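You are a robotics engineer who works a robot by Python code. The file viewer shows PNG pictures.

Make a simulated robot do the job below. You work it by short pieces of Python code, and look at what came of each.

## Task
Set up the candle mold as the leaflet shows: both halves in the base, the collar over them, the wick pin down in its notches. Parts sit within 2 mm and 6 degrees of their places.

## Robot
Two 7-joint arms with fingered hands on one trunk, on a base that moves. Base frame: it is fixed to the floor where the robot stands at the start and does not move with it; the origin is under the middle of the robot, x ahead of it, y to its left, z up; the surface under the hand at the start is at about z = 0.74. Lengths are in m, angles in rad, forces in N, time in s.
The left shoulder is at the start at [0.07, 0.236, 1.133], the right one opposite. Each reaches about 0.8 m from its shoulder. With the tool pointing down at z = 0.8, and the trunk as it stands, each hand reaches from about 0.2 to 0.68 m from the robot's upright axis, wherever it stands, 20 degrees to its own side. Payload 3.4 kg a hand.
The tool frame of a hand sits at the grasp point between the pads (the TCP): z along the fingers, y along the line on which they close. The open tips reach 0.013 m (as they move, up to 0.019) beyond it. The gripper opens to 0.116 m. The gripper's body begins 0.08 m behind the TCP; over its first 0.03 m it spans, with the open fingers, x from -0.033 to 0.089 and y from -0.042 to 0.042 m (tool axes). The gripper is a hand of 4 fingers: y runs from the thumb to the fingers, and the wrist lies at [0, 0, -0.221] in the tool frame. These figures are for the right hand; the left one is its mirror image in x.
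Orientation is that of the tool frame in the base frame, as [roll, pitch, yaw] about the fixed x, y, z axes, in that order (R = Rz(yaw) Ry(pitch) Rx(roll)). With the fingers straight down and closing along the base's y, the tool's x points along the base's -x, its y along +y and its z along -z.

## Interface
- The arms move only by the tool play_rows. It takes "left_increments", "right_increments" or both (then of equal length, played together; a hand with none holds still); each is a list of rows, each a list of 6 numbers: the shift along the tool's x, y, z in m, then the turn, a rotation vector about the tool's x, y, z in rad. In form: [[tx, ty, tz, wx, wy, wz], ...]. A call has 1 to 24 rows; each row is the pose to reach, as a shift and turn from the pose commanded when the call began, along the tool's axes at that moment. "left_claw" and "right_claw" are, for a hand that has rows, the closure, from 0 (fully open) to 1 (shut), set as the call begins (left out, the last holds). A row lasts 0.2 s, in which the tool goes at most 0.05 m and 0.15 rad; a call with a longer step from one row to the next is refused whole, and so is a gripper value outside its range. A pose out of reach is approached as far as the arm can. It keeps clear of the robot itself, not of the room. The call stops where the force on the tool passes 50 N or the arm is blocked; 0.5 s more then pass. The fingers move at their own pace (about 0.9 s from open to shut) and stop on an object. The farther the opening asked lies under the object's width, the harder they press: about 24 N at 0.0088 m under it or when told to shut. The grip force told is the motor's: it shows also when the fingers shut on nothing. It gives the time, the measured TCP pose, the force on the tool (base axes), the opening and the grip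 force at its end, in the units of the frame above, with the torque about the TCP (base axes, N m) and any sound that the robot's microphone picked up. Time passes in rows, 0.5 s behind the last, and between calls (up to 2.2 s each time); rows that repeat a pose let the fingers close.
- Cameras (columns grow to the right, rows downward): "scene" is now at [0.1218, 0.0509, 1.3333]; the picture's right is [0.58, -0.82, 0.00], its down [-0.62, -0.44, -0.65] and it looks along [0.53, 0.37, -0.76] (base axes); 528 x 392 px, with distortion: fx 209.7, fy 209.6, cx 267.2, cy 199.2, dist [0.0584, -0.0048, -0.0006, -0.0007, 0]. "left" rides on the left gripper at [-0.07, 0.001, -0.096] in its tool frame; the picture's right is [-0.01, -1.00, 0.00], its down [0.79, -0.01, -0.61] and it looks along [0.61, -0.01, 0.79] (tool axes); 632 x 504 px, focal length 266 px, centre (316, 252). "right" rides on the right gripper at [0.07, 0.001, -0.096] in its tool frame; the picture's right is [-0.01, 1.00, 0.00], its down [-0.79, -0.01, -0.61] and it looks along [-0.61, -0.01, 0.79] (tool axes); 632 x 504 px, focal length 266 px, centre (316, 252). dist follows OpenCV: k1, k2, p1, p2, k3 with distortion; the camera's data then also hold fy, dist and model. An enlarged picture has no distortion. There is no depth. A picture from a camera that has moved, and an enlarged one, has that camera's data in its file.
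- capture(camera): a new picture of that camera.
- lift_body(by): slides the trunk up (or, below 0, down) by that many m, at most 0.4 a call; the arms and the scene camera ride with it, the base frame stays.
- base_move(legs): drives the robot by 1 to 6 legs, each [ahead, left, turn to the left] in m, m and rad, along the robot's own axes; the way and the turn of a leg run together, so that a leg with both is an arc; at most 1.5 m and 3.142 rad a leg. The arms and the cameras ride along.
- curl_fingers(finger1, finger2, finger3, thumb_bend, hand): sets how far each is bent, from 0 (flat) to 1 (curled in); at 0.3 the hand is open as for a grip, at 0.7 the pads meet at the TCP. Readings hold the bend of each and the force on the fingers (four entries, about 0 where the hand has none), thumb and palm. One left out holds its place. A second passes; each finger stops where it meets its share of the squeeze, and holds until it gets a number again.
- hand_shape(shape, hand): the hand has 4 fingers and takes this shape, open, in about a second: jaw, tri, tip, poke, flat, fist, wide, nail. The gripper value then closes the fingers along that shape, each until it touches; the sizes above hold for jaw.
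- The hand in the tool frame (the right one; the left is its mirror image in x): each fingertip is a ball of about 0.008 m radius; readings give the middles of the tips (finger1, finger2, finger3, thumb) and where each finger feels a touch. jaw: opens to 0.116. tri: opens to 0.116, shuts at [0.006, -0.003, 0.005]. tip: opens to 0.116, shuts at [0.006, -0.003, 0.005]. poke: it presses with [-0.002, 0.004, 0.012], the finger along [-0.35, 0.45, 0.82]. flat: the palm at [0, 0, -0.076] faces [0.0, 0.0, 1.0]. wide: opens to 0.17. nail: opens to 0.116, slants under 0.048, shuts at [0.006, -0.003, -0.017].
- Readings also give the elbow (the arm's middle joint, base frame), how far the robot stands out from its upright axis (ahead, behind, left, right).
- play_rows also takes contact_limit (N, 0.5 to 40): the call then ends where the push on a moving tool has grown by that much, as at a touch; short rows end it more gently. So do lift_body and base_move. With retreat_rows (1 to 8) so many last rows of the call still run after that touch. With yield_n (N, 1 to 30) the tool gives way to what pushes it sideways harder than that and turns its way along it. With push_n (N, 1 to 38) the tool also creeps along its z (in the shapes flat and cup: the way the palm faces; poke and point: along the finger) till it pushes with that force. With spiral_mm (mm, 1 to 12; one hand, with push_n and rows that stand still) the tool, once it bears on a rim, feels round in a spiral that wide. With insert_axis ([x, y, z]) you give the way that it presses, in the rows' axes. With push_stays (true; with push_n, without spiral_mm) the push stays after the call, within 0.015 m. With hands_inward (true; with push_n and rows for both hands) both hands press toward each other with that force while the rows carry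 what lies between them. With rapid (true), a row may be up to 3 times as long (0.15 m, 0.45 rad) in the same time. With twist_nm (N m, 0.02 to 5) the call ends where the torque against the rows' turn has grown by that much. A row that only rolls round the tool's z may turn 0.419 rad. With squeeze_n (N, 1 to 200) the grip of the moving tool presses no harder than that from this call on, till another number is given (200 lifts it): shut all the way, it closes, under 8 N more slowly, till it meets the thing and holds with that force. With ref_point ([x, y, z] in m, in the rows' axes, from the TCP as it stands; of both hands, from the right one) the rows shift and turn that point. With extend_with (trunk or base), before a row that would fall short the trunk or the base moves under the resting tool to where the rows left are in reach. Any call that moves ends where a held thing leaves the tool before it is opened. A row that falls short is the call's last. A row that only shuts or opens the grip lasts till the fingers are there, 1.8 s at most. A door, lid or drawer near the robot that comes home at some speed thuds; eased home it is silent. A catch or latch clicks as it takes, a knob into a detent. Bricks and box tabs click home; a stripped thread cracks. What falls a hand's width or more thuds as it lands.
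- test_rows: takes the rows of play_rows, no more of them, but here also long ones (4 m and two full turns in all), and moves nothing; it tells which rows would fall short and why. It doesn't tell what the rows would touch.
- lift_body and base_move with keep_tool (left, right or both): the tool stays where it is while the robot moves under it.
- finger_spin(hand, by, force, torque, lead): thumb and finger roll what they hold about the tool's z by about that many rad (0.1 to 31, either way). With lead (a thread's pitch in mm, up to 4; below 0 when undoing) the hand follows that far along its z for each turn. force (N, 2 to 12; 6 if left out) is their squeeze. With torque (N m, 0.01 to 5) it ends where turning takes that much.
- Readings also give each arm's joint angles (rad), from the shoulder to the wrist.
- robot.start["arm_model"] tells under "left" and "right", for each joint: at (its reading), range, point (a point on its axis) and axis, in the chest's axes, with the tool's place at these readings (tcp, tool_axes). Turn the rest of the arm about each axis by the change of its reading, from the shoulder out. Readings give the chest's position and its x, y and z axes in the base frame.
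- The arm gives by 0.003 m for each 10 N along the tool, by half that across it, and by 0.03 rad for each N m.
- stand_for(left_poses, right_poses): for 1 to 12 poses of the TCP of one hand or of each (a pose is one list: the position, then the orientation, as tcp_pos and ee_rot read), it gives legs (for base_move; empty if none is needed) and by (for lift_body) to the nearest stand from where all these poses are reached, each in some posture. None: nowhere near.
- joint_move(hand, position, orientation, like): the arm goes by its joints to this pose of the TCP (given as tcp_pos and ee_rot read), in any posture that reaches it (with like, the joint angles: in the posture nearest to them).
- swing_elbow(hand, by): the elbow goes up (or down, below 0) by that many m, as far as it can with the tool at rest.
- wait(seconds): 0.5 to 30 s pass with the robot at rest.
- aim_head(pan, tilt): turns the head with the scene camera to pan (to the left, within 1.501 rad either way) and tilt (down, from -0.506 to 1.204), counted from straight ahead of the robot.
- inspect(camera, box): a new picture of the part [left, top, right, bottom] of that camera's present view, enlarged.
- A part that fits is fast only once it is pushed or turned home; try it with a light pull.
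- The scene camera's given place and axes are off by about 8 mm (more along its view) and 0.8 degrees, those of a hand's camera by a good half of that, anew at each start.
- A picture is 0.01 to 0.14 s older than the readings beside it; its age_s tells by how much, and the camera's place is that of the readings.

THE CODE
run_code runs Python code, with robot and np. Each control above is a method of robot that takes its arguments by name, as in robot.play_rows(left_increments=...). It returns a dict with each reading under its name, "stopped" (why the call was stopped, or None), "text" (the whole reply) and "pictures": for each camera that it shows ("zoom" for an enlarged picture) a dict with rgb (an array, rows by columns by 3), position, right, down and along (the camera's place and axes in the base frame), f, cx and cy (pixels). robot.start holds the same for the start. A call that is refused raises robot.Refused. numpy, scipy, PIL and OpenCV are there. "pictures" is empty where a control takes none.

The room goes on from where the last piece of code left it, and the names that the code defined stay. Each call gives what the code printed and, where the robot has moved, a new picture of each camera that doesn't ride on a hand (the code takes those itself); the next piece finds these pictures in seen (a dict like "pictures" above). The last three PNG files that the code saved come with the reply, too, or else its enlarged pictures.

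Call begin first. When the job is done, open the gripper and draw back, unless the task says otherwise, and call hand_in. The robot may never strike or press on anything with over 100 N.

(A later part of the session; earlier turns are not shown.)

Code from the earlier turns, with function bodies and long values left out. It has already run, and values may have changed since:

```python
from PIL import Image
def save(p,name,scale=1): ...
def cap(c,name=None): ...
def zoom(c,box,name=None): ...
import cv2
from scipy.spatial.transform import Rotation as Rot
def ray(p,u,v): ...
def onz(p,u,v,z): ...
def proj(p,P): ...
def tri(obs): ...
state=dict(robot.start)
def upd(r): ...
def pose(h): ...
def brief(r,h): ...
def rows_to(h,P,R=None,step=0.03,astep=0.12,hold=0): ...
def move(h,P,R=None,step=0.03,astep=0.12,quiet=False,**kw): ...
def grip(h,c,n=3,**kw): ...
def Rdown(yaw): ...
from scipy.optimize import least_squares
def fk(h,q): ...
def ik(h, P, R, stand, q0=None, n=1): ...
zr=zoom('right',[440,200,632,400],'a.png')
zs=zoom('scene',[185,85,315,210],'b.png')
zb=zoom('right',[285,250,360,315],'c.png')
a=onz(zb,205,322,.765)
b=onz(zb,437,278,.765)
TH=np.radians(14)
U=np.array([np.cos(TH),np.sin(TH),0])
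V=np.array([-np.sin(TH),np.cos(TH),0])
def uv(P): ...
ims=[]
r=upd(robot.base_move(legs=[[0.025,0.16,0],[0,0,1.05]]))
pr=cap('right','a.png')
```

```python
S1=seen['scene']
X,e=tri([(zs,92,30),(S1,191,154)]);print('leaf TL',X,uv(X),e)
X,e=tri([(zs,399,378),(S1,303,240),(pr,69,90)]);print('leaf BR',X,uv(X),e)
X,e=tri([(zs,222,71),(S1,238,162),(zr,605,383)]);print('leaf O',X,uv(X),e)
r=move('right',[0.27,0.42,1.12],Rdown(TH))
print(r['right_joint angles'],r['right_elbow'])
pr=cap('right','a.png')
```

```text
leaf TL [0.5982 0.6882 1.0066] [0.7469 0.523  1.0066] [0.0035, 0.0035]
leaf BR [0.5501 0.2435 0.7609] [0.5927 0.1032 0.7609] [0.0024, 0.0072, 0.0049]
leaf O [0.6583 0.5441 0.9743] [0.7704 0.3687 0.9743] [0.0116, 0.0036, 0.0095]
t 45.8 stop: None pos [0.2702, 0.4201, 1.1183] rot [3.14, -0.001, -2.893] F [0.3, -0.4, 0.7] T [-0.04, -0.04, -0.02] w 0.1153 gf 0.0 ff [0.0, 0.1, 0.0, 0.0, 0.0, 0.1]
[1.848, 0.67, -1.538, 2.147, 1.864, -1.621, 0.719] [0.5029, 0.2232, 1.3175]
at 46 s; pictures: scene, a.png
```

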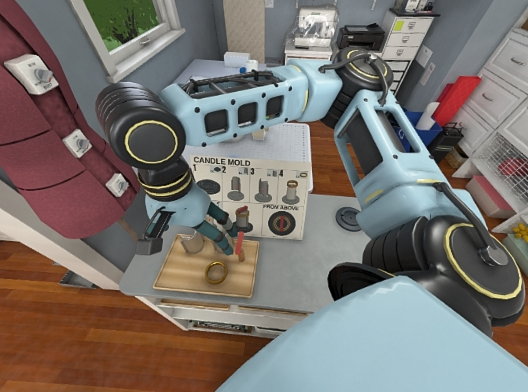

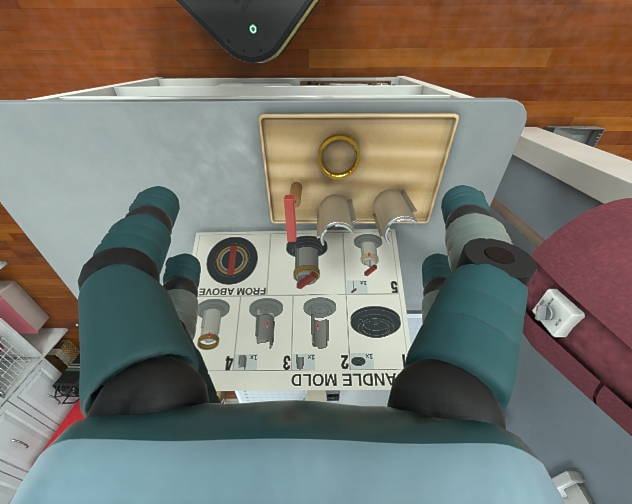

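```python
def W(u,v,z): return u*U+v*V+np.array([0,0,z])
def Rt(yaw,pitch=0,roll=0): # degrees; pitch about tool y, roll about tool x
    return Rdown(np.radians(yaw))@Rot.from_euler('yx',np.radians([pitch,roll])).as_matrix()
def shot(h,zooms=()):
    upd(robot.wait(seconds=0.5))
    p=cap(h); p['tcp']=pose(h); return p
CAL=[]
plan=[(0.40,0.35,1.05,14,0,0),(0.45,0.38,0.97,14,0,0),(0.42,0.25,0.99,45,0,0),(0.48,0.22,1.0,70,-10,0),(0.42,0.30,1.0,30,-20,0),(0.38,0.36,0.98,14,15,0),(0.42,0.45,1.0,-15,0,0),(0.48,0.46,1.02,-45,0,0),(0.45,0.40,1.03,-10,-10,15),(0.45,0.30,1.03,14,0,-18),(0.50,0.35,1.0,14,-15,0),(0.36,0.30,0.94,14,10,0)]
for u,v,z,y,pt,ro in plan:
    t=robot.test_rows(right_increments=rows_to('right',W(u,v,z),Rt(y,pt,ro),0.05,0.15)[:24])
    if 'short' in t['text'] and 'no row' not in t['text'].lower(): print(t['text'][:200])
    r=move('right',W(u,v,z),Rt(y,pt,ro),quiet=True)
    if r['stopped']: break
    p=shot('right'); CAL.append(p); print(uv(p['tcp'][0]),state['right_joint angles'],uv(np.array(state['right_elbow'])))
def sheet(ps,name,cols=3,sc=1.0):
    ims=[p['rgb'] if isinstance(p,dict) else p for p in ps]
    H=max(i.shape[0] for i in ims);Wd=max(i.shape[1] for i in ims)
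    rows=(len(ims)+cols-1)//cols; A=np.zeros((rows*H,cols*Wd,3),np.uint8)
    for k,i in enumerate(ims): A[k//cols*H:k//cols*H+i.shape[0],k%cols*Wd:k%cols*Wd+i.shape[1]]=i
    im=Image.fromarray(A)
    if sc!=1: im=im.resize((int(im.width*sc),int(im.height*sc)),Image.LANCZOS)
    im.save(name)
sheet(CAL,'a.png',4,0.6)
```

```text
[0.401  0.348  1.0505] [1.709, 0.737, -1.662, 2.122, 1.66, -1.52, 0.616] [0.5483 0.0792 1.2838]
[0.4506 0.3808 0.9706] [1.552, 0.684, -1.751, 1.88, 1.492, -1.391, 0.443] [0.5494 0.0962 1.2472]
[0.4188 0.2503 0.9879] [1.611, 1.124, -1.805, 2.428, 1.426, -1.428, 0.005] [ 0.5527 -0.022   1.2557]
[0.4809 0.2201 1.0001] [1.63, 1.473, -1.799, 2.506, 1.302, -1.353, -0.682] [ 0.5117 -0.1115  1.2532]
right hand would fall short: row 2 (row 2: joint 4 at its end (1 is at the shoulder); short by 0.02 m and 0.14 rad; another posture of the arm reaches the last pose; with extend_with the robot looks f
[0.47   0.2401 0.9991] [1.604, 1.351, -1.803, 2.51, 1.22, -1.37, -0.394] [ 0.5308 -0.0821  1.2582]
[0.3781 0.3599 0.9832] [1.517, 0.74, -1.693, 1.993, 1.7, -1.326, 0.452] [0.5493 0.0837 1.2369]
[0.4212 0.4488 0.9973] [1.611, 0.435, -1.724, 1.655, 1.597, -1.428, 0.953] [0.5246 0.1623 1.2633]
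[0.4804 0.4592 1.0206] [1.627, 0.449, -1.684, 1.475, 1.63, -1.489, 1.29] [0.5287 0.1586 1.268 ]
[0.4495 0.4013 1.0304] [1.689, 0.387, -1.74, 1.538, 1.74, -1.749, 0.766] [0.5179 0.169  1.2768]
[0.4508 0.2985 1.0276] [1.641, 1.271, -1.681, 2.429, 1.422, -1.243, 0.414] [ 0.5355 -0.0618  1.2539]
[0.4992 0.3511 1.003 ] [1.639, 0.791, -1.763, 2.035, 1.321, -1.538, 0.494] [0.5509 0.0663 1.2621]
[0.3605 0.2989 0.9396] [1.417, 0.878, -1.763, 2.255, 1.433, -1.29, 0.616] [0.5545 0.0428 1.2201]
at 72 s; pictures: scene, a.png
```

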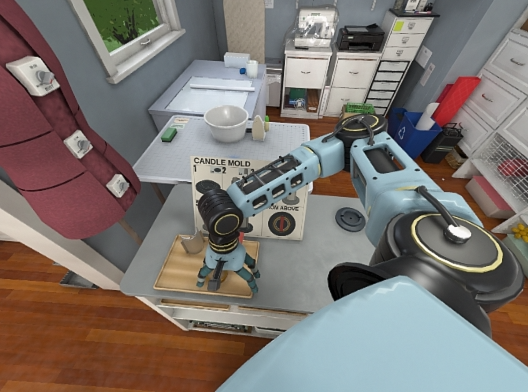

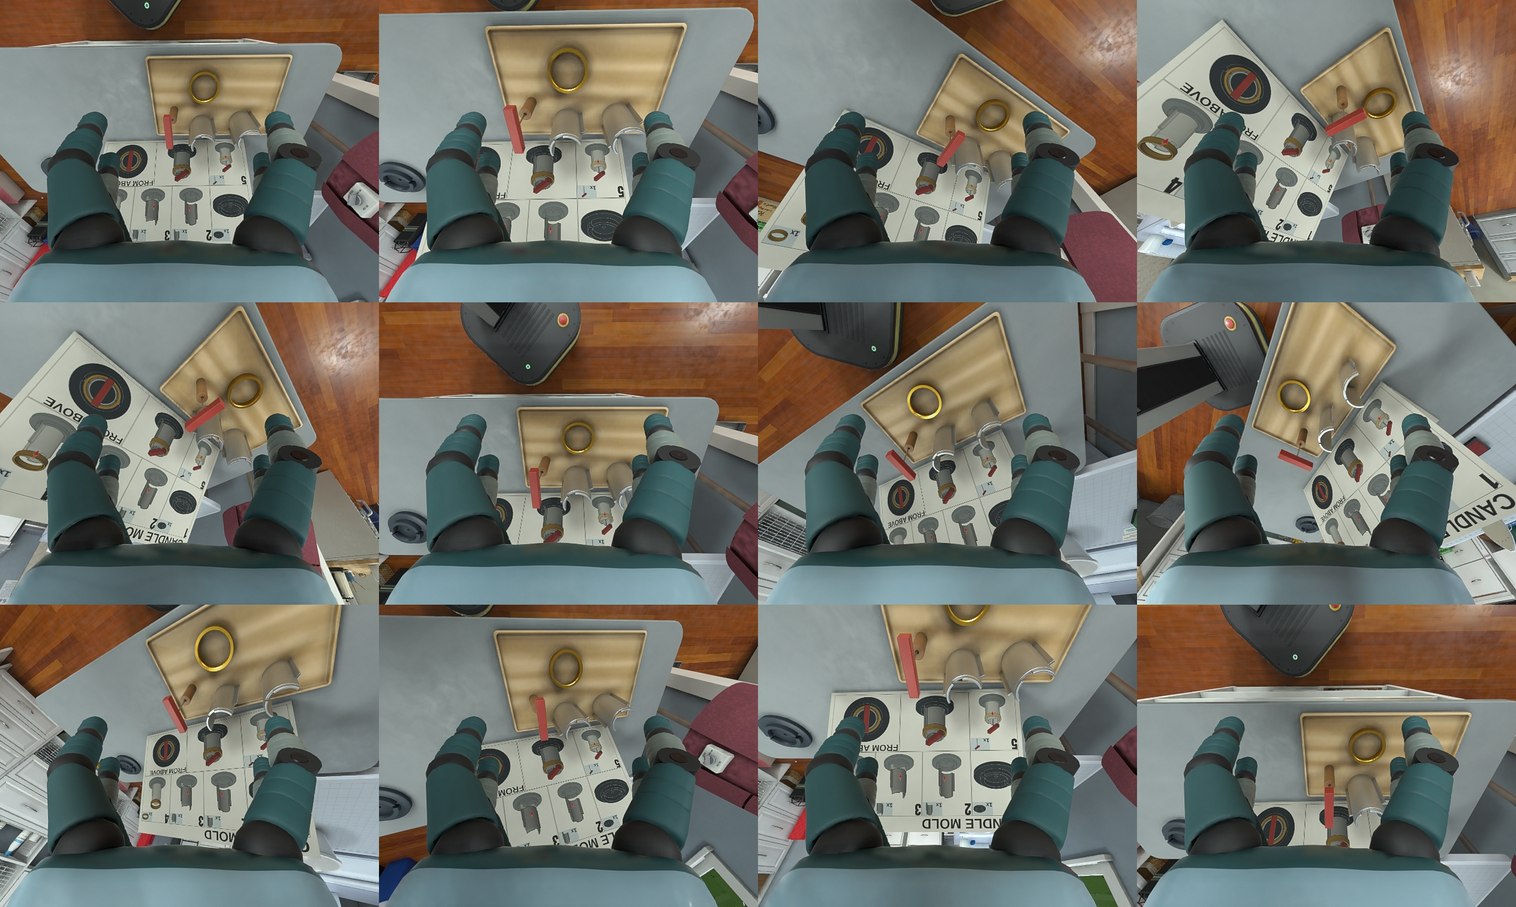

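```python
from scipy.sparse import lil_matrix
def handmask(ps):
    A=np.stack([p['rgb'].astype(np.float32) for p in ps]); 
    m=np.full(A.shape[1:3],255,np.uint8)
    for poly in [[(130,180),(185,180),(207,250),(222,395),(385,395),(415,250),(438,180),(492,180),(542,260),(525,400),(632,480),(632,504),(0,504),(0,480),(75,400),(75,260)]]:
        cv2.fillPoly(m,[np.array(poly)],0)
    return m
def camR(p):
    M=np.array([p['right'],p['down'],p['along']]).T; u_,s_,vt=np.linalg.svd(M); return u_@vt
def tracks_of(ps,mask,tol=0.012):
    sift=cv2.SIFT_create(nfeatures=3000,contrastThreshold=0.02,enable_precise_upscale=True); F=[]
    for p in ps:
        g=cv2.cvtColor(p['rgb'].astype(np.uint8),cv2.COLOR_RGB2GRAY)
        k,d=sift.detectAndCompute(g,mask); F.append((np.array([a.pt for a in k]),d))
    par={}
    def find(a):
        while par.setdefault(a,a)!=a: a=par[a]
        return a
    bf=cv2.BFMatcher()
    for i in range(len(ps)):
        for j in range(i+1,len(ps)):
            for m,n in bf.knnMatch(F[i][1],F[j][1],k=2):
                if m.distance<0.72*n.distance:
                    a=F[i][0][m.queryIdx];b=F[j][0][m.trainIdx]
                    X,e=tri([(ps[i],*a),(ps[j],*b)])
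                    dist=np.linalg.norm(X-ps[i]['position'])
                    if max(e)<tol*dist and (X-ps[i]['position'])@ps[i]['along']>0.1:
                        par[find((i,round(a[0],2),round(a[1],2)))]=find((j,round(b[0],2),round(b[1],2)))
    G={}
    for a in list(par): G.setdefault(find(a),[]).append(a)
    T=[t for t in G.values() if len(t)>=3 and len({a[0] for a in t})==len(t)]
    return T
def bundle(ps,T,off=0.5,free_f=False,sp=0.0004,sr=0.0015):
    X0=np.array([tri([(ps[i],u+off,v+off) for i,u,v in t])[0] for t in T])
    ob=np.array([(k,i,u+off,v+off) for k,t in enumerate(T) for i,u,v in t]);ki=ob[:,0].astype(int);ci=ob[:,1].astype(int)
    n=len(ps);Rs=np.array([camR(p) for p in ps]);Cs=np.array([p['position'] for p in ps])
    def f(x):
        he=x[:6];dc=x[7:7+6*n].reshape(n,6);X=x[7+6*n:].reshape(-1,3)
        R=Rs@Rot.from_rotvec(he[3:]).as_matrix()@Rot.from_rotvec(dc[:,3:]).as_matrix();C=Cs+Rs@he[:3]+dc[:,:3]
        c=np.einsum('nji,nj->ni',R[ci],X[ki]-C[ci]);ff=ps[0]['f']+x[6]
        r=np.c_[ps[0]['cx']+ff*c[:,0]/c[:,2]-ob[:,2],ps[0]['cy']+ff*c[:,1]/c[:,2]-ob[:,3]]/0.3
        r=r/np.sqrt(np.sqrt(1+(r**2).sum(1,keepdims=True)/2))**1.5
        return np.r_[r.ravel(),(dc/np.array([sp]*3+[sr]*3)).ravel(),x[6]/(3 if free_f else 0.01)]
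    x=np.r_[np.zeros(7+6*n),X0.ravel()]
    S=lil_matrix((2*len(ob)+6*n+1,len(x)),dtype=int)
    for a in range(len(ob)):
        S[2*a:2*a+2,:7]=1;S[2*a:2*a+2,7+6*ci[a]:13+6*ci[a]]=1;S[2*a:2*a+2,7+6*n+3*ki[a]:10+6*n+3*ki[a]]=1
    for a in range(6*n): S[2*len(ob)+a,7+a]=1
    S[-1,6]=1
    from scipy.optimize._numdiff import approx_derivative,group_columns
    import scipy.sparse as sps, scipy.sparse.linalg as spl
    S=S.tocsr();g=group_columns(S);lam=1e-4;r=f(x)
    for it in range(60):
        J=approx_derivative(f,x,method='2-point',abs_step=1e-7,sparsity=(S,g));H=(J.T@J).tocsc()
        for k in range(8):
            dx=spl.spsolve(H+lam*sps.diags(H.diagonal()+1e-6).tocsc(),-J.T@r);r2=f(x+dx)
            if r2@r2<r@r: x=x+dx;imp=r@r-r2@r2;r=r2;lam/=5;break
            lam*=6
        else: break
        if imp<1e-3: break
    print('tracks',len(T),'obs',len(ob),'med px',np.median(np.abs(r[:2*len(ob)]))*.3,'he',x[:6],'df',x[6])
    return x[:6],x[7:7+6*n].reshape(n,6),x[7+6*n:].reshape(-1,3)
MK=handmask(CAL)
T=tracks_of(CAL,MK)
he,dc,XX=bundle(CAL,T)
print(dc*1000)
he2,dc2,_=bundle(CAL,T,free_f=True)
```

```text
tracks 175 obs 720 med px 0.10431062163125904 he [ 0.0018 -0.0012 -0.0045 -0.002  -0.0024 -0.0098] df 0.00011048525970324282
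[[ 0.3167  0.0125 -0.3043  1.3905 -1.2256  0.0321]
 [-0.058  -0.3392 -0.0103  0.2722 -0.9827 -0.1959]
 [ 0.1396 -0.1585 -0.0934  0.8818 -1.6239  0.5704]
 [-0.129  -0.4554 -0.1048  0.6666 -1.2902  0.5041]
 [-0.1224  0.617  -0.4075  0.2968  1.1683 -0.8326]
 [ 0.0624  0.3931  0.3906  0.7214  0.5463 -0.7649]
 [-0.4702 -0.3475  0.0164  0.7309  0.5637 -0.836 ]
 [ 0.0008  0.0199  0.3652 -1.2045 -0.6641  0.8431]
 [ 0.3004  0.3051  0.2933 -2.4896  1.801  -0.7251]
 [-0.0903 -0.0935  0.1885 -0.1523  0.8061  1.4182]
 [ 0.2353 -0.0497 -0.1265 -1.3494  0.4974 -0.76  ]
 [-0.179   0.1023 -0.2031  0.2357  0.4038  0.7465]]
tracks 175 obs 720 med px 0.10474071870706544 he [ 0.0017 -0.0012 -0.0051 -0.0022 -0.0022 -0.0097] df 0.5779617402874719
at 72 s; pictures: none, as the robot has not moved
```

```python
HE={'right':he.copy(),'left':np.zeros(6)}
def fix(p,h):
    q=dict(p);R=camR(p);q['raw']=(np.array(p['position']),R.copy());q['hand']=h
    q['position']=p['position']+R@HE[h][:3];R=R@Rot.from_rotvec(HE[h][3:]).as_matrix()
    q['right'],q['down'],q['along']=R.T; q['tcp']=pose(h) if 'tcp' not in p else p['tcp']
    return q
def capf(h): return fix(cap(h),h)
def zoomat(h,P,size,full=None):
    full=full or capf(h)
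    c=proj(full,P)[0]; d=(np.array(P)-full['position'])@full['along']
    hw=max(53,full['f']*size/d/2*1.254); hh=hw/1.254
    hw=min(hw,315);hh=min(hh,251)
    cx=np.clip(c[0],hw,632-hw);cy=np.clip(c[1],hh,504-hh)
    return fix(zoom(h,[cx-hw,cy-hh,cx+hw,cy+hh]),h)
CF=[fix(p,'right') for p in CAL]
OBJ={'h1':np.array([0.39,0.585,0.80]),'h2':np.array([0.42,0.495,0.80]),'pin':np.array([0.41,0.42,0.82]),'ring':np.array([0.335,0.48,0.755])}
VW={k:[] for k in OBJ}
for u,v,z,y,pt,ro in [(0.44,0.39,0.95,14,0,0),(0.50,0.44,0.96,-40,0,0),(0.53,0.36,0.97,60,-10,0),(0.54,0.41,0.97,5,-15,0)]:
    r=move('right',W(u,v,z),Rt(y,pt,ro),quiet=True)
    if r['stopped']: break
    upd(robot.wait(seconds=0.5)); full=capf('right'); CAL.append(dict(cap('right'),tcp=pose('right')))
    for k in OBJ: VW[k].append(zoomat('right',OBJ[k],0.11,full))
sheet(VW['h1'],'a.png',2);sheet(VW['h2'],'b.png',2);sheet(VW['pin'],'c.png',2)
```

```text
at 84 s; pictures: scene, a.png, b.png, c.png
```

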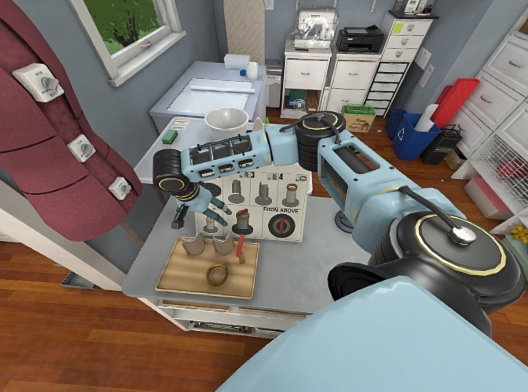

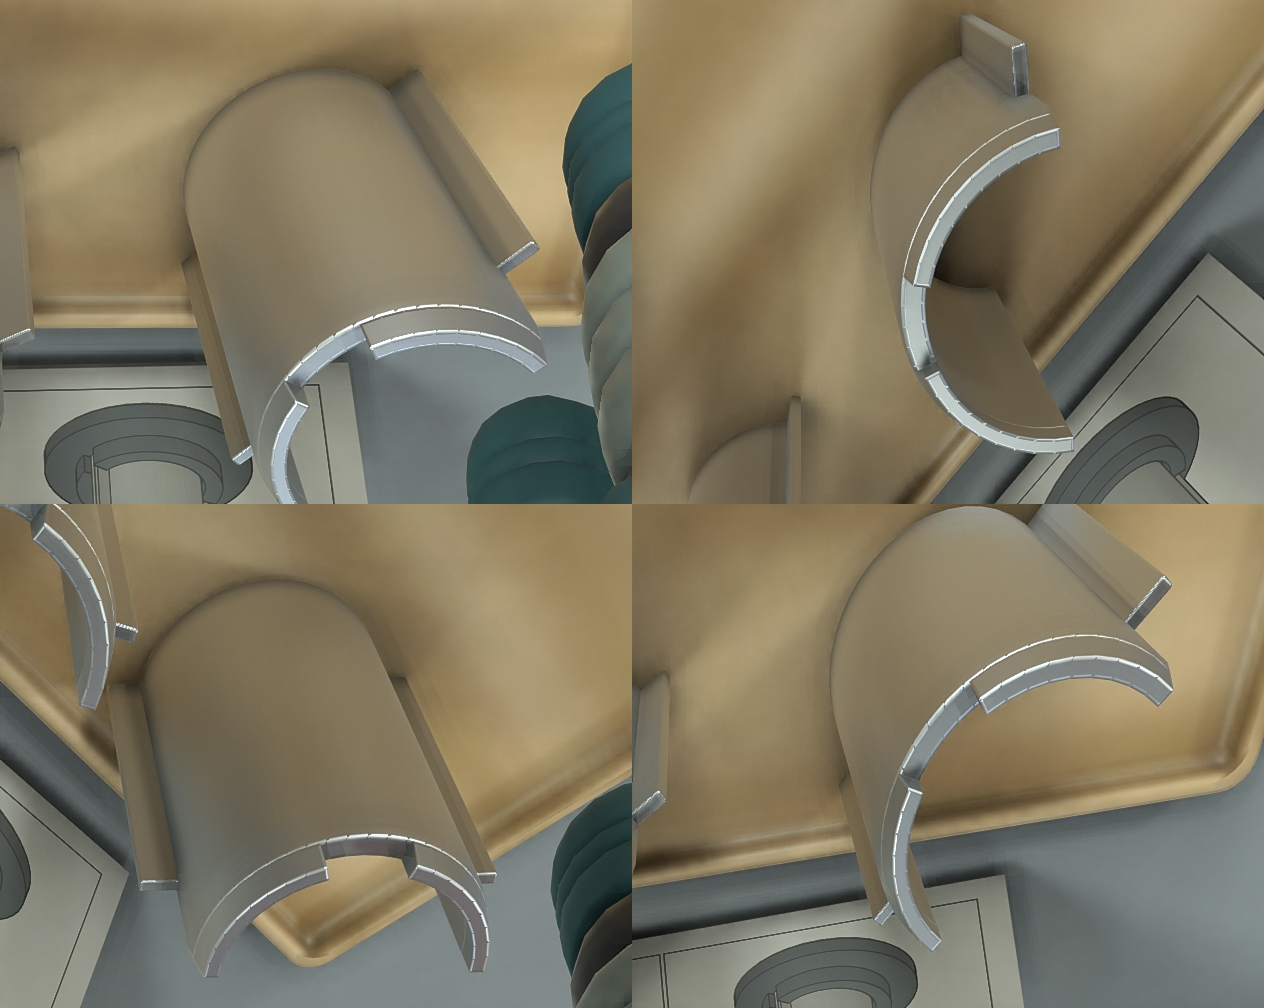

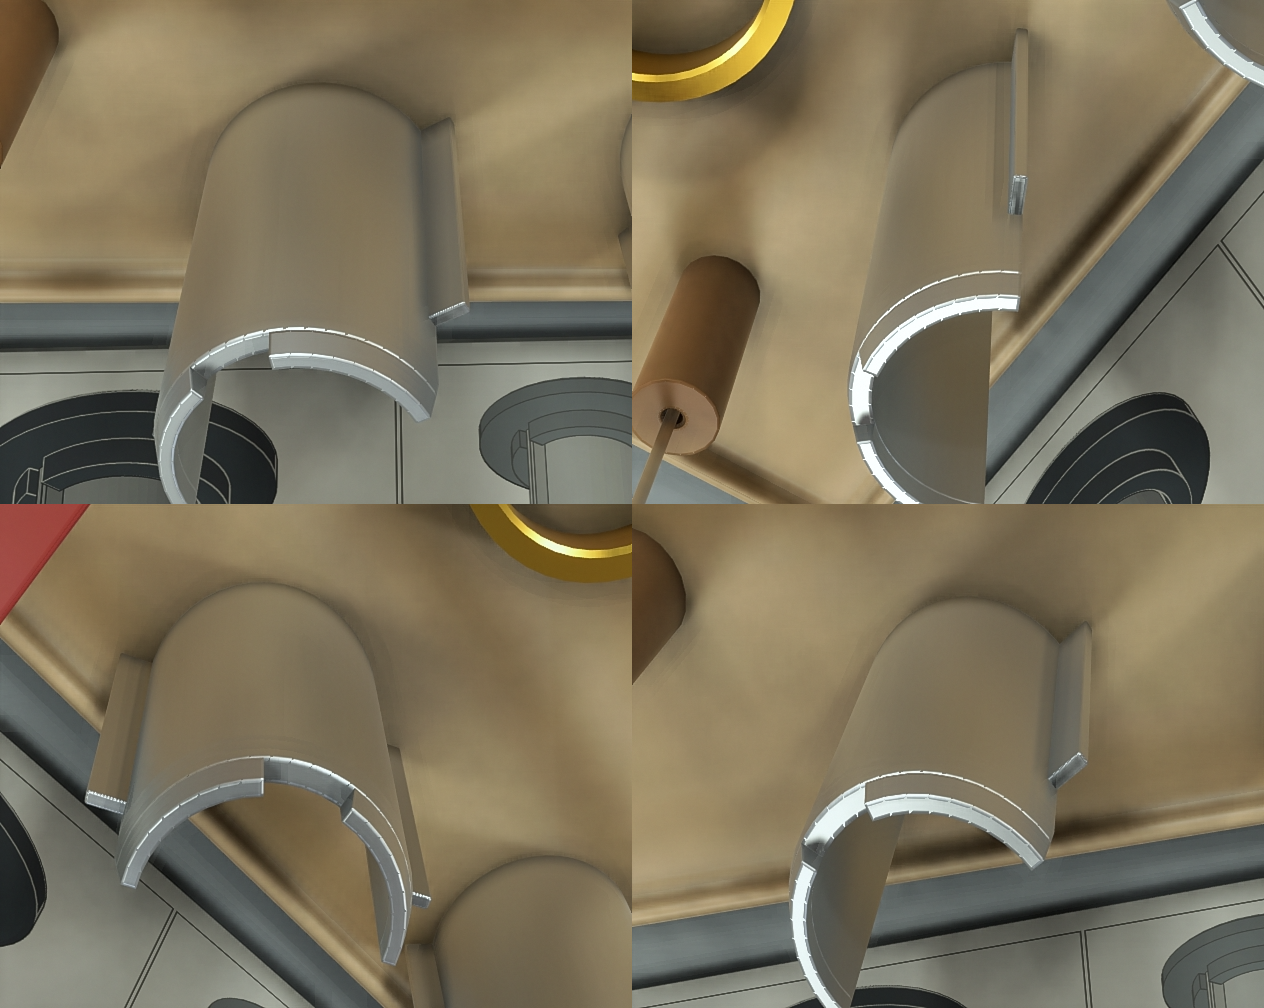

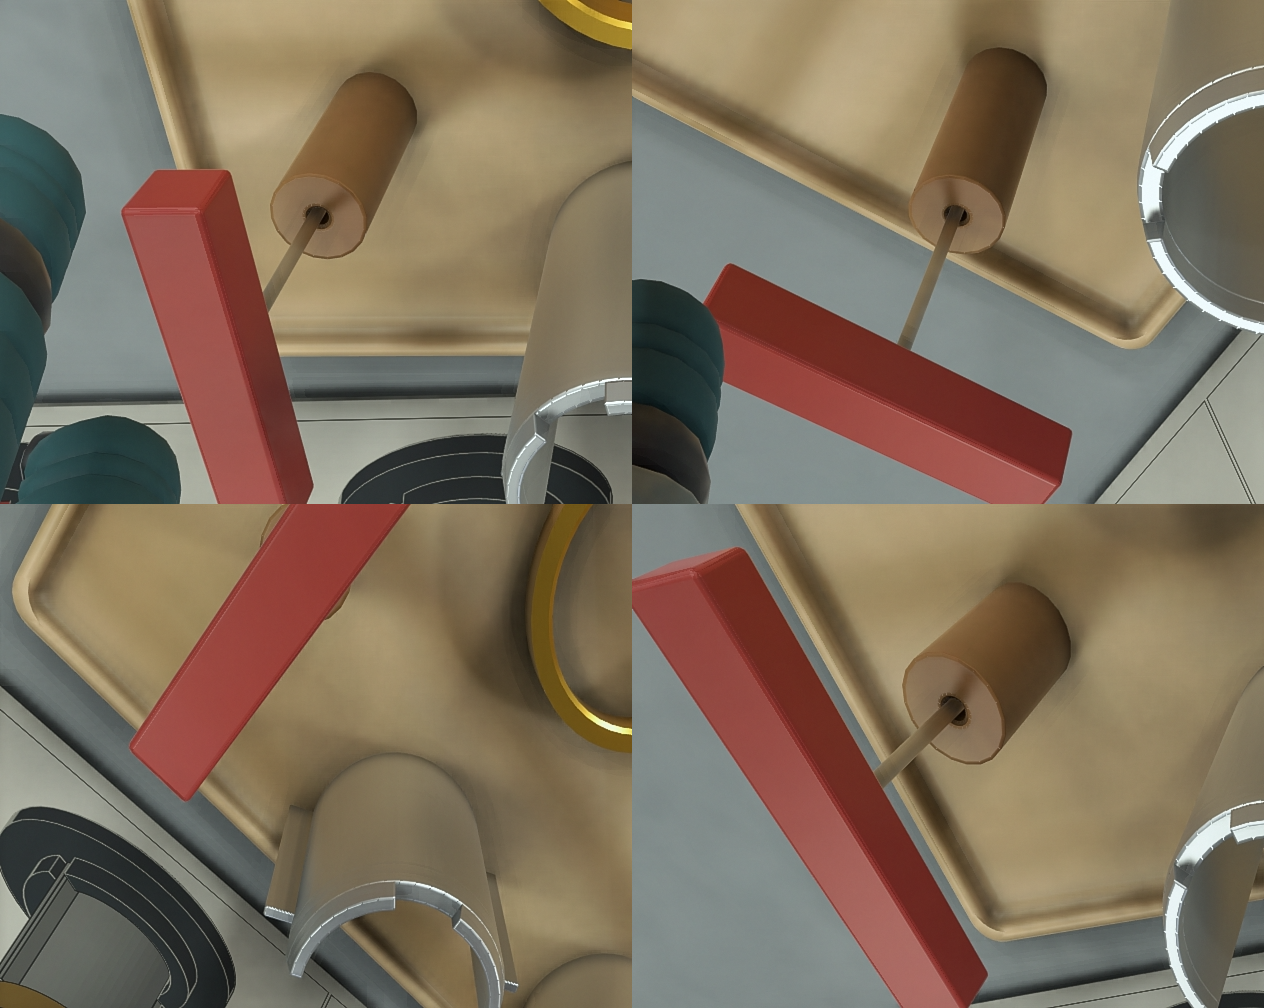

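```python
HP=dict(Ro=0.025,Ri=0.022,H=0.09,Rt=0.0245,Hn=0.083,wn=0.006,Rr=0.033,tr=0.002,Hr=0.065)
def hpt(n,D):
    s=1 if n[-1]=='+' else -1; n=n[:-1]
    c=lambda R:np.sqrt(R*R-D['wn']**2)
    return np.array({'eo':(0,s*D['Rt'],D['H']),'ei':(0,s*D['Ri'],D['H']),'no':(c(D['Rt']),s*D['wn'],D['H']),'ni':(c(D['Ri']),s*D['wn'],D['H']),
      'fo':(c(D['Ro']),s*D['wn'],D['Hn']),'r0':(0,s*D['Rr'],D['Hr']),'rt':(D['tr'],s*D['Rr'],D['Hr']),'rb':(D['tr'],s*D['Rr'],0),'b0':(0,s*D['Rr'],0),'rw':(D['tr'],s*D['Ro'],0),'bi':(0,s*D['Ri'],0)}[n])
def sh(d,cols=2): # sheet coords -> view index and pixel
    return [(n,int(y//504)*cols+int(x//632),x%632+.5,y%504+.5) for n,x,y in d]
c1=sh([('eo-',546,364),('ei-',540,372),('no-',372,347),('ni-',378,358),('no+',297,403),('ni+',307,405),('fo-',360,324),('fo+',286,381),('r0-',539,248),('rt-',531,241),('rb-',416,68),('r0+',238,464),('rt+',233,459),('rw-',389,90),
('eo-',1058,129),('ei-',1059,145),('no-',915,283),('ni-',929,287),('no+',926,378),('ni+',938,374),('eo+',1072,450),('ei+',1073,437),('r0-',1025,44),('rt-',1013,46),('rb-',962,15),
('eo+',206,976),('ei+',217,976),('eo-',483,971),('ei-',471,971),('no+',325,866),('ni+',327,879),('no-',417,864),('ni-',410,877),('fo+',322,843),('fo-',414,842),('r0+',141,890),('rt+',140,882),('rb+',109,684),('r0-',495,881),('rt-',494,874),('rb-',408,677),
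('eo-',1172,690),('ei-',1160,705),('no-',981,699),('ni-',989,712),('no+',908,789),('ni+',921,792),('eo+',932,950),('ei+',941,943),('r0-',1171,584),('rt-',1163,577),('r0+',881,923),('rt+',875,917)])
c2=sh([('eo-',431,413),('ei-',421,421),('no-',270,355),('fo-',269,332),('no+',193,391),('rt-',464,302),('r0-',469,309),('rb-',450,119),
('eo-',1018,296),('ei-',1018,309),('no-',864,370),('no+',860,442),('rt-',1014,177),('r0-',1025,177),('rb-',1017,30),
('eo+',122,883),('ei+',134,888),('no+',263,779),('ni+',263,794),('fo+',264,757),('no-',352,808),('ni-',344,819),('eo-',394,966),('ei-',383,961),('r0+',86,802),('rt+',88,792),('rb+',121,653),('r0-',428,905),('rt-',430,897),('rb-',398,746),
('eo-',1045,860),('ei-',1035,868),('no-',866,806),('ni-',872,819),('fo-',864,784),('no+',803,864),('ni+',815,868),('r0-',1087,762),('rt-',1080,753),('rb-',1085,622)])
keys=list(HP)
def TT(x): # x,y,z,yaw[,rx,ry]
    R=Rot.from_euler('z',x[3]).as_matrix()
    if len(x)>4: R=Rot.from_rotvec([x[4],x[5],0]).as_matrix()@R
    return np.array(x[:3]),R
def f(x):
    D=dict(zip(keys,x[8:17]));r=[];dv=x[17:].reshape(4,3)
    for c,vw,ps in((c1,VW['h1'],x[:4]),(c2,VW['h2'],x[4:8])):
        t,R=TT(ps)
        for n,i,a,b in c: r+=list(proj(vw[i],R@hpt(n,D)+t+dv[i])[0]-[a,b])
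    return np.r_[r,dv.ravel()/0.0004]
x0=np.r_[0.4,0.6,0.745,-2.06,0.43,0.5,0.745,-2.4,[HP[k] for k in keys],np.zeros(12)]
s=least_squares(f,x0,loss='soft_l1',x_scale=0.001)
HP=dict(zip(keys,s.x[8:17]));H1=s.x[:4];H2=s.x[4:8]
print({k:round(v*1000,2) for k,v in HP.items()});print(H1,np.degrees(H1[3]),H2,np.degrees(H2[3]));print(s.x[17:]*1000,np.median(abs(s.fun)),np.abs(s.fun).max())
def arc(R,z,a0=-90,a1=90,n=40):
    a=np.radians(np.linspace(a0,a1,n));return np.c_[R*np.cos(a),R*np.sin(a),np.full(n,z)]
def seg(a,b,n=12): return np.linspace(a,b,n)
def half_edges(D=None):
    D=D or HP;E=[]
    for R in(D['Rt'],D['Ri']):
        a=np.degrees(np.arcsin(D['wn']/R));E+=[arc(R,D['H'],a,90),arc(R,D['H'],-90,-a)]
    E+=[arc(D['Ro'],D['Hn']),arc(D['Ro'],0),arc(D['Ri'],0)]
    for s_ in '+-':
        sg=1 if s_=='+' else -1
        E+=[seg(hpt('r0'+s_,D),hpt('b0'+s_,D)),seg(hpt('rt'+s_,D),hpt('rb'+s_,D)),seg(hpt('r0'+s_,D),[0,sg*D['Ro'],D['Hr']]),seg(hpt('ei'+s_,D),hpt('bi'+s_,D)),seg(hpt('b0'+s_,D),hpt('bi'+s_,D)),seg(hpt('no'+s_,D),hpt('fo'+s_,D)),seg(hpt('eo'+s_,D),hpt('ei'+s_,D))]
    return E
def overlay(p,items):
    im=np.ascontiguousarray(p['rgb'].astype(np.uint8)).copy()
    for E,(t,R),col in items:
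        for e in E:
            q=proj(p,np.asarray(e)@R.T+t)-0.5
            cv2.polylines(im,[np.round(np.clip(q,-5000,5000)*16).astype(np.int32)],False,col,1,cv2.LINE_AA,4)
    return im
sheet([overlay(VW['h1'][i],[(half_edges(),TT(H1),(255,0,0))]) for i in (0,2)]+[overlay(VW['h2'][i],[(half_edges(),TT(H2),(255,0,0))]) for i in (1,2)],'a.png',2)
sheet(VW['ring'],'b.png',2)
```

```text
code16:5: RuntimeWarning: invalid value encountered in sqrt
  c=lambda R:np.sqrt(R*R-D['wn']**2)
{'Ro': np.float64(29.38), 'Ri': np.float64(25.5), 'H': np.float64(109.87), 'Rt': np.float64(27.87), 'Hn': np.float64(104.36), 'wn': np.float64(8.39), 'Rr': np.float64(37.78), 'tr': np.float64(2.33), 'Hr': np.float64(81.28)}
[ 0.399   0.5983  0.7418 -2.0709] -118.65525140605119 [ 0.4358  0.4981  0.7416 -2.4059] -137.8470443738645
[ 0.2853 -0.1412  0.3049 -1.6713  0.3955 -0.1971  0.4149  0.2927  0.411  -0.1389 -1.3839 -0.7441] 0.7852862704994052 5.470295017007004
at 84 s; pictures: a.png, b.png
```

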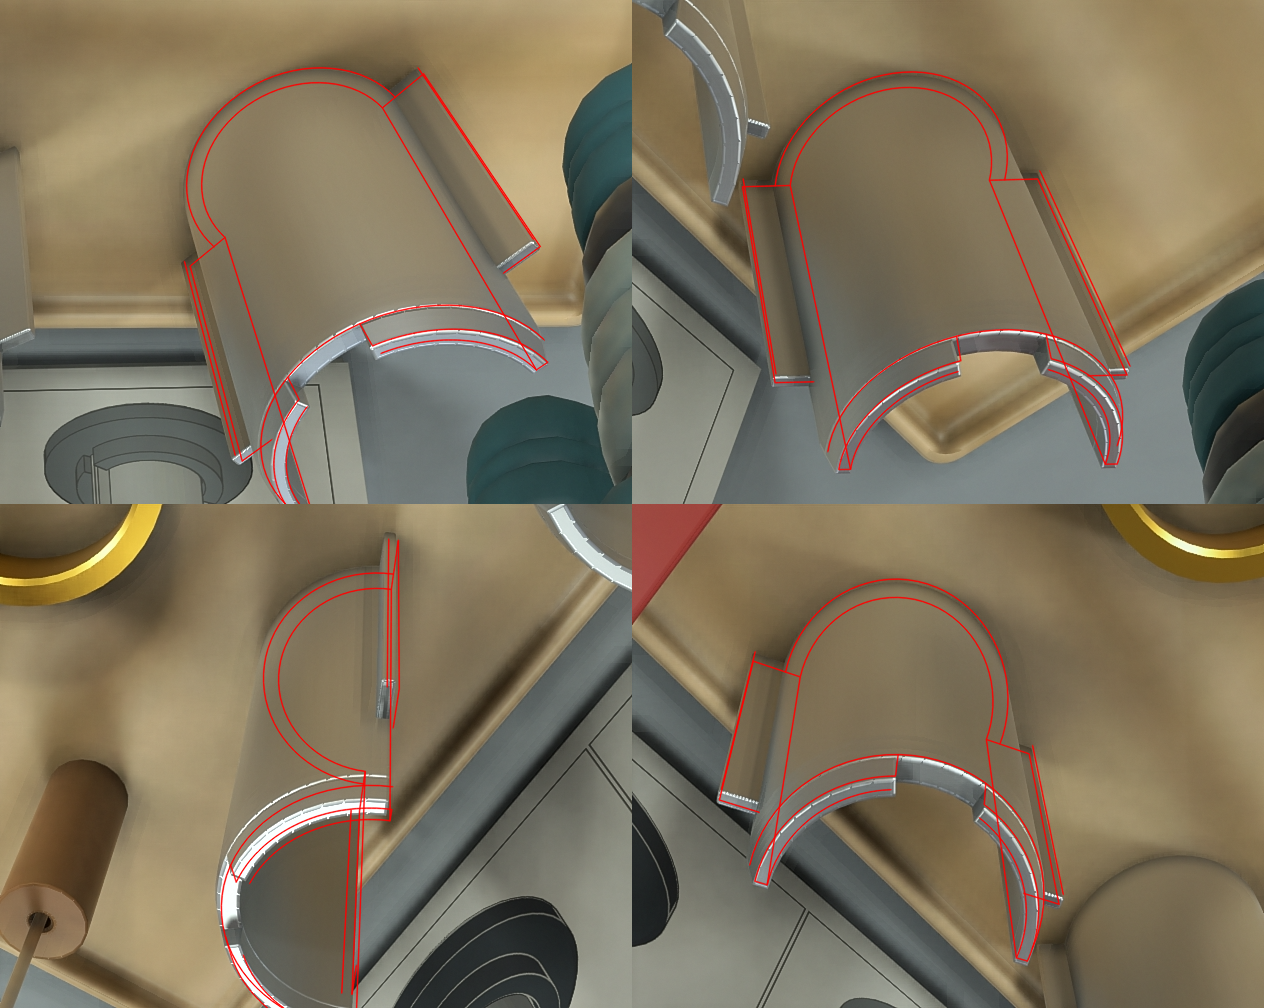

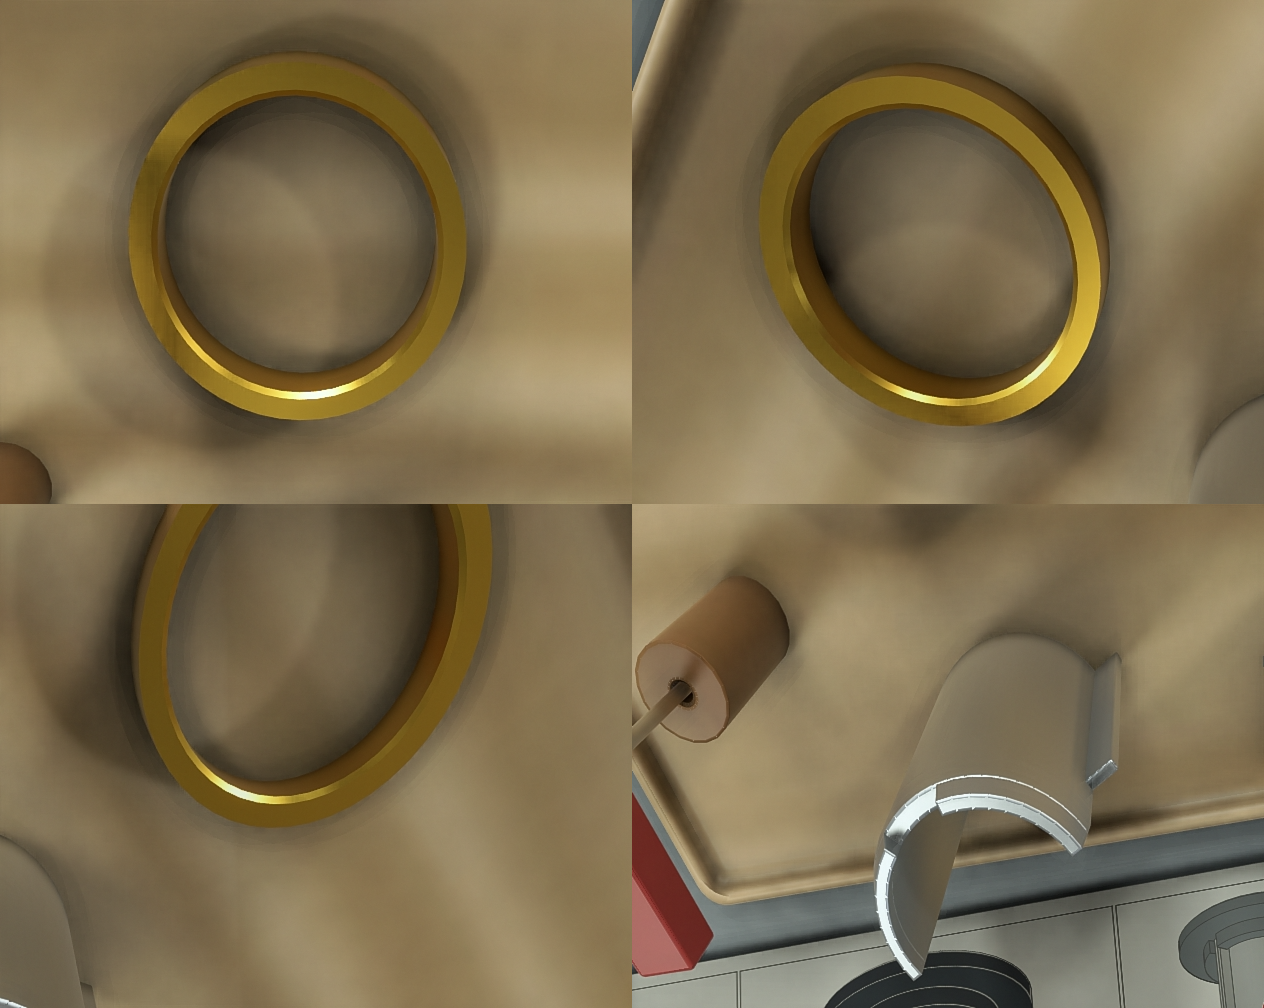

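```python
print(state['robot x, y, heading'],state['chest position'])
r=move('right',W(0.57,0.25,1.05),Rt(14))
r=move('right',W(0.58,-0.10,1.05),Rt(14))
B0=np.array([0.736,0.066,0.755]);print(uv(B0))
VW['base']=[]
for u,v,z,y,pt,ro in [(0.69,-0.11,0.88,14,0,0),(0.73,-0.08,0.88,-76,0,0),(0.735,-0.13,0.87,70,0,0),(0.66,-0.11,0.85,14,-10,0)]:
    r=move('right',W(u,v,z),Rt(y,pt,ro))
    if r['stopped']: break
    upd(robot.wait(seconds=0.5)); full=capf('right'); CAL.append(dict(cap('right'),tcp=pose('right')))
    VW['base'].append(zoomat('right',B0,0.125,full)); print(state['right_joint angles'],state['robot x, y, heading'],state['chest position'])
sheet(VW['base'],'a.png',2)
```

```text
[0.0236, 0.1605, 1.045] [0.0249, 0.1634, 1.2683]
t 85.8 stop: None pos [0.4927, 0.3784, 1.05] rot [3.13, -0.004, -2.9] F [-0.3, -0.5, -0.2] T [-0.02, 0.01, -0.02] w 0.1153 gf 0.1 ff [0.0, 0.1, 0.1, 0.0, 0.0, 0.0]
t 89.5 stop: None pos [0.5883, 0.0434, 1.051] rot [-3.136, 0.0, -2.899] F [0.3, -0.5, 0.0] T [-0.05, -0.01, 0.05] w 0.1153 gf 0.0 ff [0.1, 0.0, 0.0, 0.0, 0.1, 0.0]
[ 0.7301 -0.114   0.755 ]
t 91.5 stop: None pos [0.6982, 0.0628, 0.8808] rot [-3.142, 0.005, -2.895] F [0.8, -0.2, 0.9] T [0.0, 0.0, 0.01] w 0.1153 gf 0.0 ff [0.0, 0.0, 0.1, 0.0, 0.0, 0.0]
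[1.627, 1.869, -2.133, 1.485, 1.595, -1.056, -1.152] [0.0236, 0.1605, 1.045] [0.0262, 0.1603, 1.2675]
t 95.3 stop: None pos [0.7256, 0.0971, 0.879] rot [-3.14, -0.003, 1.813] F [-0.2, -0.1, -0.5] T [0.0, 0.04, 0.01] w 0.1153 gf 0.1 ff [0.1, 0.1, 0.1, 0.0, 0.0, 0.0]
[1.559, 1.695, -2.101, 1.337, 1.714, -1.044, 0.407] [0.0236, 0.1605, 1.045] [0.0259, 0.1607, 1.2638]
t 100.8 stop: None pos [0.7444, 0.0515, 0.871] rot [3.138, -0.004, -1.916] F [-0.4, 0.1, 0.3] T [0.04, -0.02, -0.02] w 0.1153 gf 0.0 ff [0.1, 0.0, 0.0, 0.0, 0.0, 0.1]
[1.424, 1.67, -2.068, 1.171, 1.871, -0.997, -2.337] [0.0236, 0.1605, 1.045] [0.026, 0.1606, 1.2638]
t 103.6 stop: None pos [0.6674, 0.0543, 0.8501] rot [3.14, 0.183, -2.898] F [0.3, -0.9, -0.8] T [-0.01, 0.02, -0.02] w 0.1153 gf 0.0 ff [0.1, 0.1, 0.1, 0.0, 0.0, 0.0]
[1.3, 1.97, -2.039, 1.745, 1.41, -0.696, -0.908] [0.0236, 0.1605, 1.045] [0.0259, 0.1609, 1.2603]
at 104 s; pictures: scene, a.png
```

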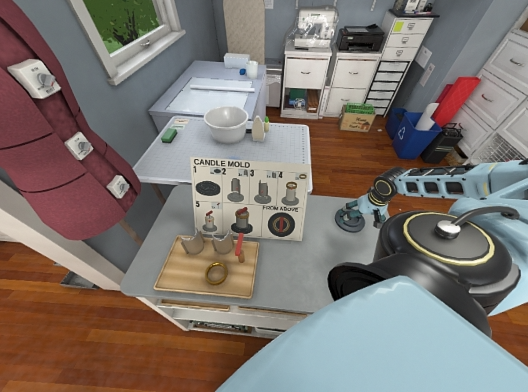

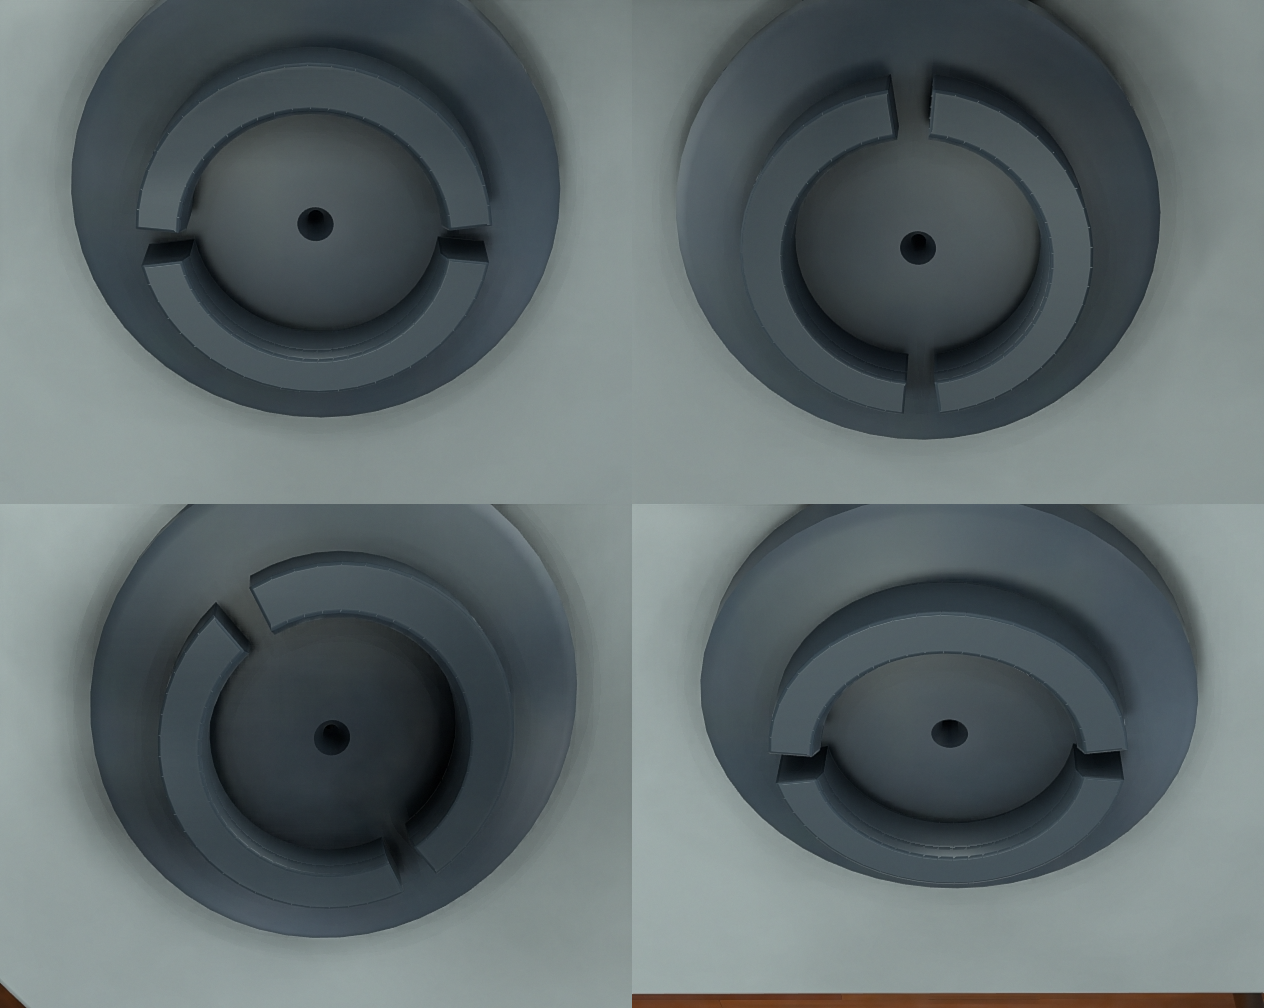

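```python
from scipy.spatial import cKDTree
BP=dict(Rp=0.059,Rb=0.04,Rc=0.031,Rk=0.03,hb=0.014,wo=0.005,wi=0.004,rh=0.004)
def bpt(n,D):
    if n=='h': return np.zeros(3)
    sx=1 if n[1]=='+' else -1; sy=1 if n[2]=='+' else -1
    R,w={'o':(D['Rb'],D['wo']),'i':(D['Rc'],D['wi']),'f':(D['Rk'],D['wi']),'g':(D['Rb'],D['wo'])}[n[0]]
    return np.array([sx*w,sy*np.sqrt(abs(R*R-w*w)),D['hb'] if n[0] in 'oi' else 0])
def circ(R,z,n=240): return arc(R,z,-180,180,n)
def base_edges(D=None):
    D=D or BP;E=[circ(D['Rp'],0,90),circ(D['rh'],0,24)]
    for R,w,z in((D['Rb'],D['wo'],D['hb']),(D['Rc'],D['wi'],D['hb']),(D['Rk'],D['wi'],0)):
        a=90-np.degrees(np.arcsin(w/R));E+=[arc(R,z,-a,a),arc(R,z,180-a,180+a)]
    for a in('++','+-','-+','--'): E+=[seg(bpt('o'+a,D),bpt('i'+a,D)),seg(bpt('o'+a,D),bpt('g'+a,D))]
    return E
def curve_res(p,C3,pts):
    q=proj(p,C3);pts=np.atleast_2d(pts);d,i=cKDTree(q[:-1]).query(pts);t=q[i+1]-q[np.maximum(i-1,0)];t/=np.linalg.norm(t,axis=1)[:,None]
    e=pts-q[i];return e[:,0]*t[:,1]-e[:,1]*t[:,0]
cb=sh([('h',315,224),('o--',137,227),('o+-',143,266),('o-+',491,224),('o++',487,262),('i--',177,230),('i+-',182,262),('i-+',451,226),('i++',448,259),
('h',917,248),('o-+',887,91),('o++',934,90),('o--',903,412),('o+-',941,411),('i-+',892,133),('i++',930,132),('i--',905,383),('i+-',936,383),('g-+',891,75),('g++',932,76),
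('h',331,737),('o+-',214,615),('o--',250,587),('o++',401,893),('o-+',435,871),('i+-',244,650),('i--',273,627),
('h',949,733),('o--',771,752),('o+-',777,783),('o-+',1126,750),('o++',1122,779),('i--',812,754),('i+-',817,779),('i-+',1085,752),('i++',1083,777)])
cc=sh([('Rp',71,180),('Rp',560,180),('Rp',318,416),('Rp',1160,210),('Rp',922,439),('Rp',677,205),('Rp',90,700),('Rp',325,937),('Rp',577,680),('Rp',700,688),('Rp',1198,688),('Rp',950,887),
('Rk',315,329),('Rk',795,235),('Rk',1039,235),('Rk',950,821),('Rk',211,730),('Rk',455,725),('Rk',330,849),('rh',297,224),('rh',333,224),('rh',931,733),('rh',968,733),
('Rb',315,391),('Rb',315,63),('Rb',950,613),('Rb',1091,250),('Rb',160,750),('Rc',315,108),('Rc',315,361),('Rc',950,652),('Rc',950,858),('Rc',781,250),('Rc',1053,250)])
kb=list(BP)
def f(x):
    D=dict(zip(kb,x[4:12]));dv=x[12:].reshape(4,3);t,R=TT(x[:4]);r=[]
    for n,i,a,b in cb: r+=list(proj(VW['base'][i],R@bpt(n,D)+t+dv[i])[0]-[a,b])
    for n,i,a,b in cc: r+=list(curve_res(VW['base'][i],circ(D[n],D['hb'] if n in('Rb','Rc') else 0)+t+dv[i],[a,b]))
    return np.r_[r,dv.ravel()/0.0004]
s=least_squares(f,np.r_[0.736,0.066,0.75,TH,[BP[k] for k in kb],np.zeros(12)],loss='soft_l1',x_scale=0.001)
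BP=dict(zip(kb,s.x[4:12]));BB=s.x[:4];dv=s.x[12:].reshape(4,3)
print({k:round(float(v)*1000,2) for k,v in BP.items()});print(BB,np.degrees(BB[3]));print(dv*1000,np.median(abs(s.fun)),np.abs(s.fun).max())
sheet([overlay(VW['base'][i],[(base_edges(),TT(BB+np.r_[dv[i],0]),(255,0,0))]) for i in range(4)],'a.png',2)
# collar
cr=sh([('Ro',129,238),('Ro',467,238),('Ro',300,420),('Rc',152,240),('Rc',443,240),('Rc',300,90),('Rc',305,399),('Rib',302,374),('Rit',300,96),('Rit',305,391),('Rob',298,51),
('Ro',759,213),('Ro',957,426),('Ro',1100,285),('Ro',902,76),('Rc',784,220),('Rc',952,405),('Rc',1076,280),('Rc',903,103),('Rib',810,205),('Rib',968,378),('Rob',915,63),('Rob',1109,255),
('Ro',275,827),('Ro',492,560),('Ro',138,665),('Rc',275,803),('Rc',465,570),('Rc',163,660),('Rib',440,560),('Rib',265,782),('Rob',132,650)])
def f(x):
    D={'Ro':(x[3],x[6]),'Rc':(x[4],x[6]),'Rib':(x[5],0.002),'Rit':(x[5],x[6]-0.002),'Rob':(x[3],0)};dv=x[7:].reshape(3,3);r=[]
    for n,i,a,b in cr: r+=list(curve_res(VW['ring'][i],circ(*D[n])+x[:3]+dv[i],[a,b]))
    return np.r_[r,dv.ravel()/0.0004]
s=least_squares(f,np.r_[0.335,0.48,0.742,.036,.031,.03,.016,np.zeros(9)],loss='soft_l1',x_scale=0.001)
print(s.x*1000,np.median(abs(s.fun)),np.abs(s.fun).max());RG=s.x[:7]
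```

```text
{'Rp': 59.69, 'Rb': 41.76, 'Rc': 32.4, 'Rk': 30.38, 'hb': 11.97, 'wo': 4.92, 'wi': 4.1, 'rh': 4.5}
[0.7301 0.0641 0.752  0.2589] 14.832572960649845
[[-0.4345 -0.1211 -0.2287]
 [-1.8608  0.0719  0.2511]
 [ 0.9886 -0.394  -0.2791]
 [ 0.5092  0.5615  0.2547]] 0.5887453472496876 4.651921836602243
[335.6006 475.9764 741.7609  36.6061  31.5491  30.394   15.7682   0.058   -0.4259   0.4274  -1.5802   0.0434  -0.2096   0.5861   0.317   -0.1104] 0.4672125320004542 3.950560792487635
at 104 s; pictures: a.png
```

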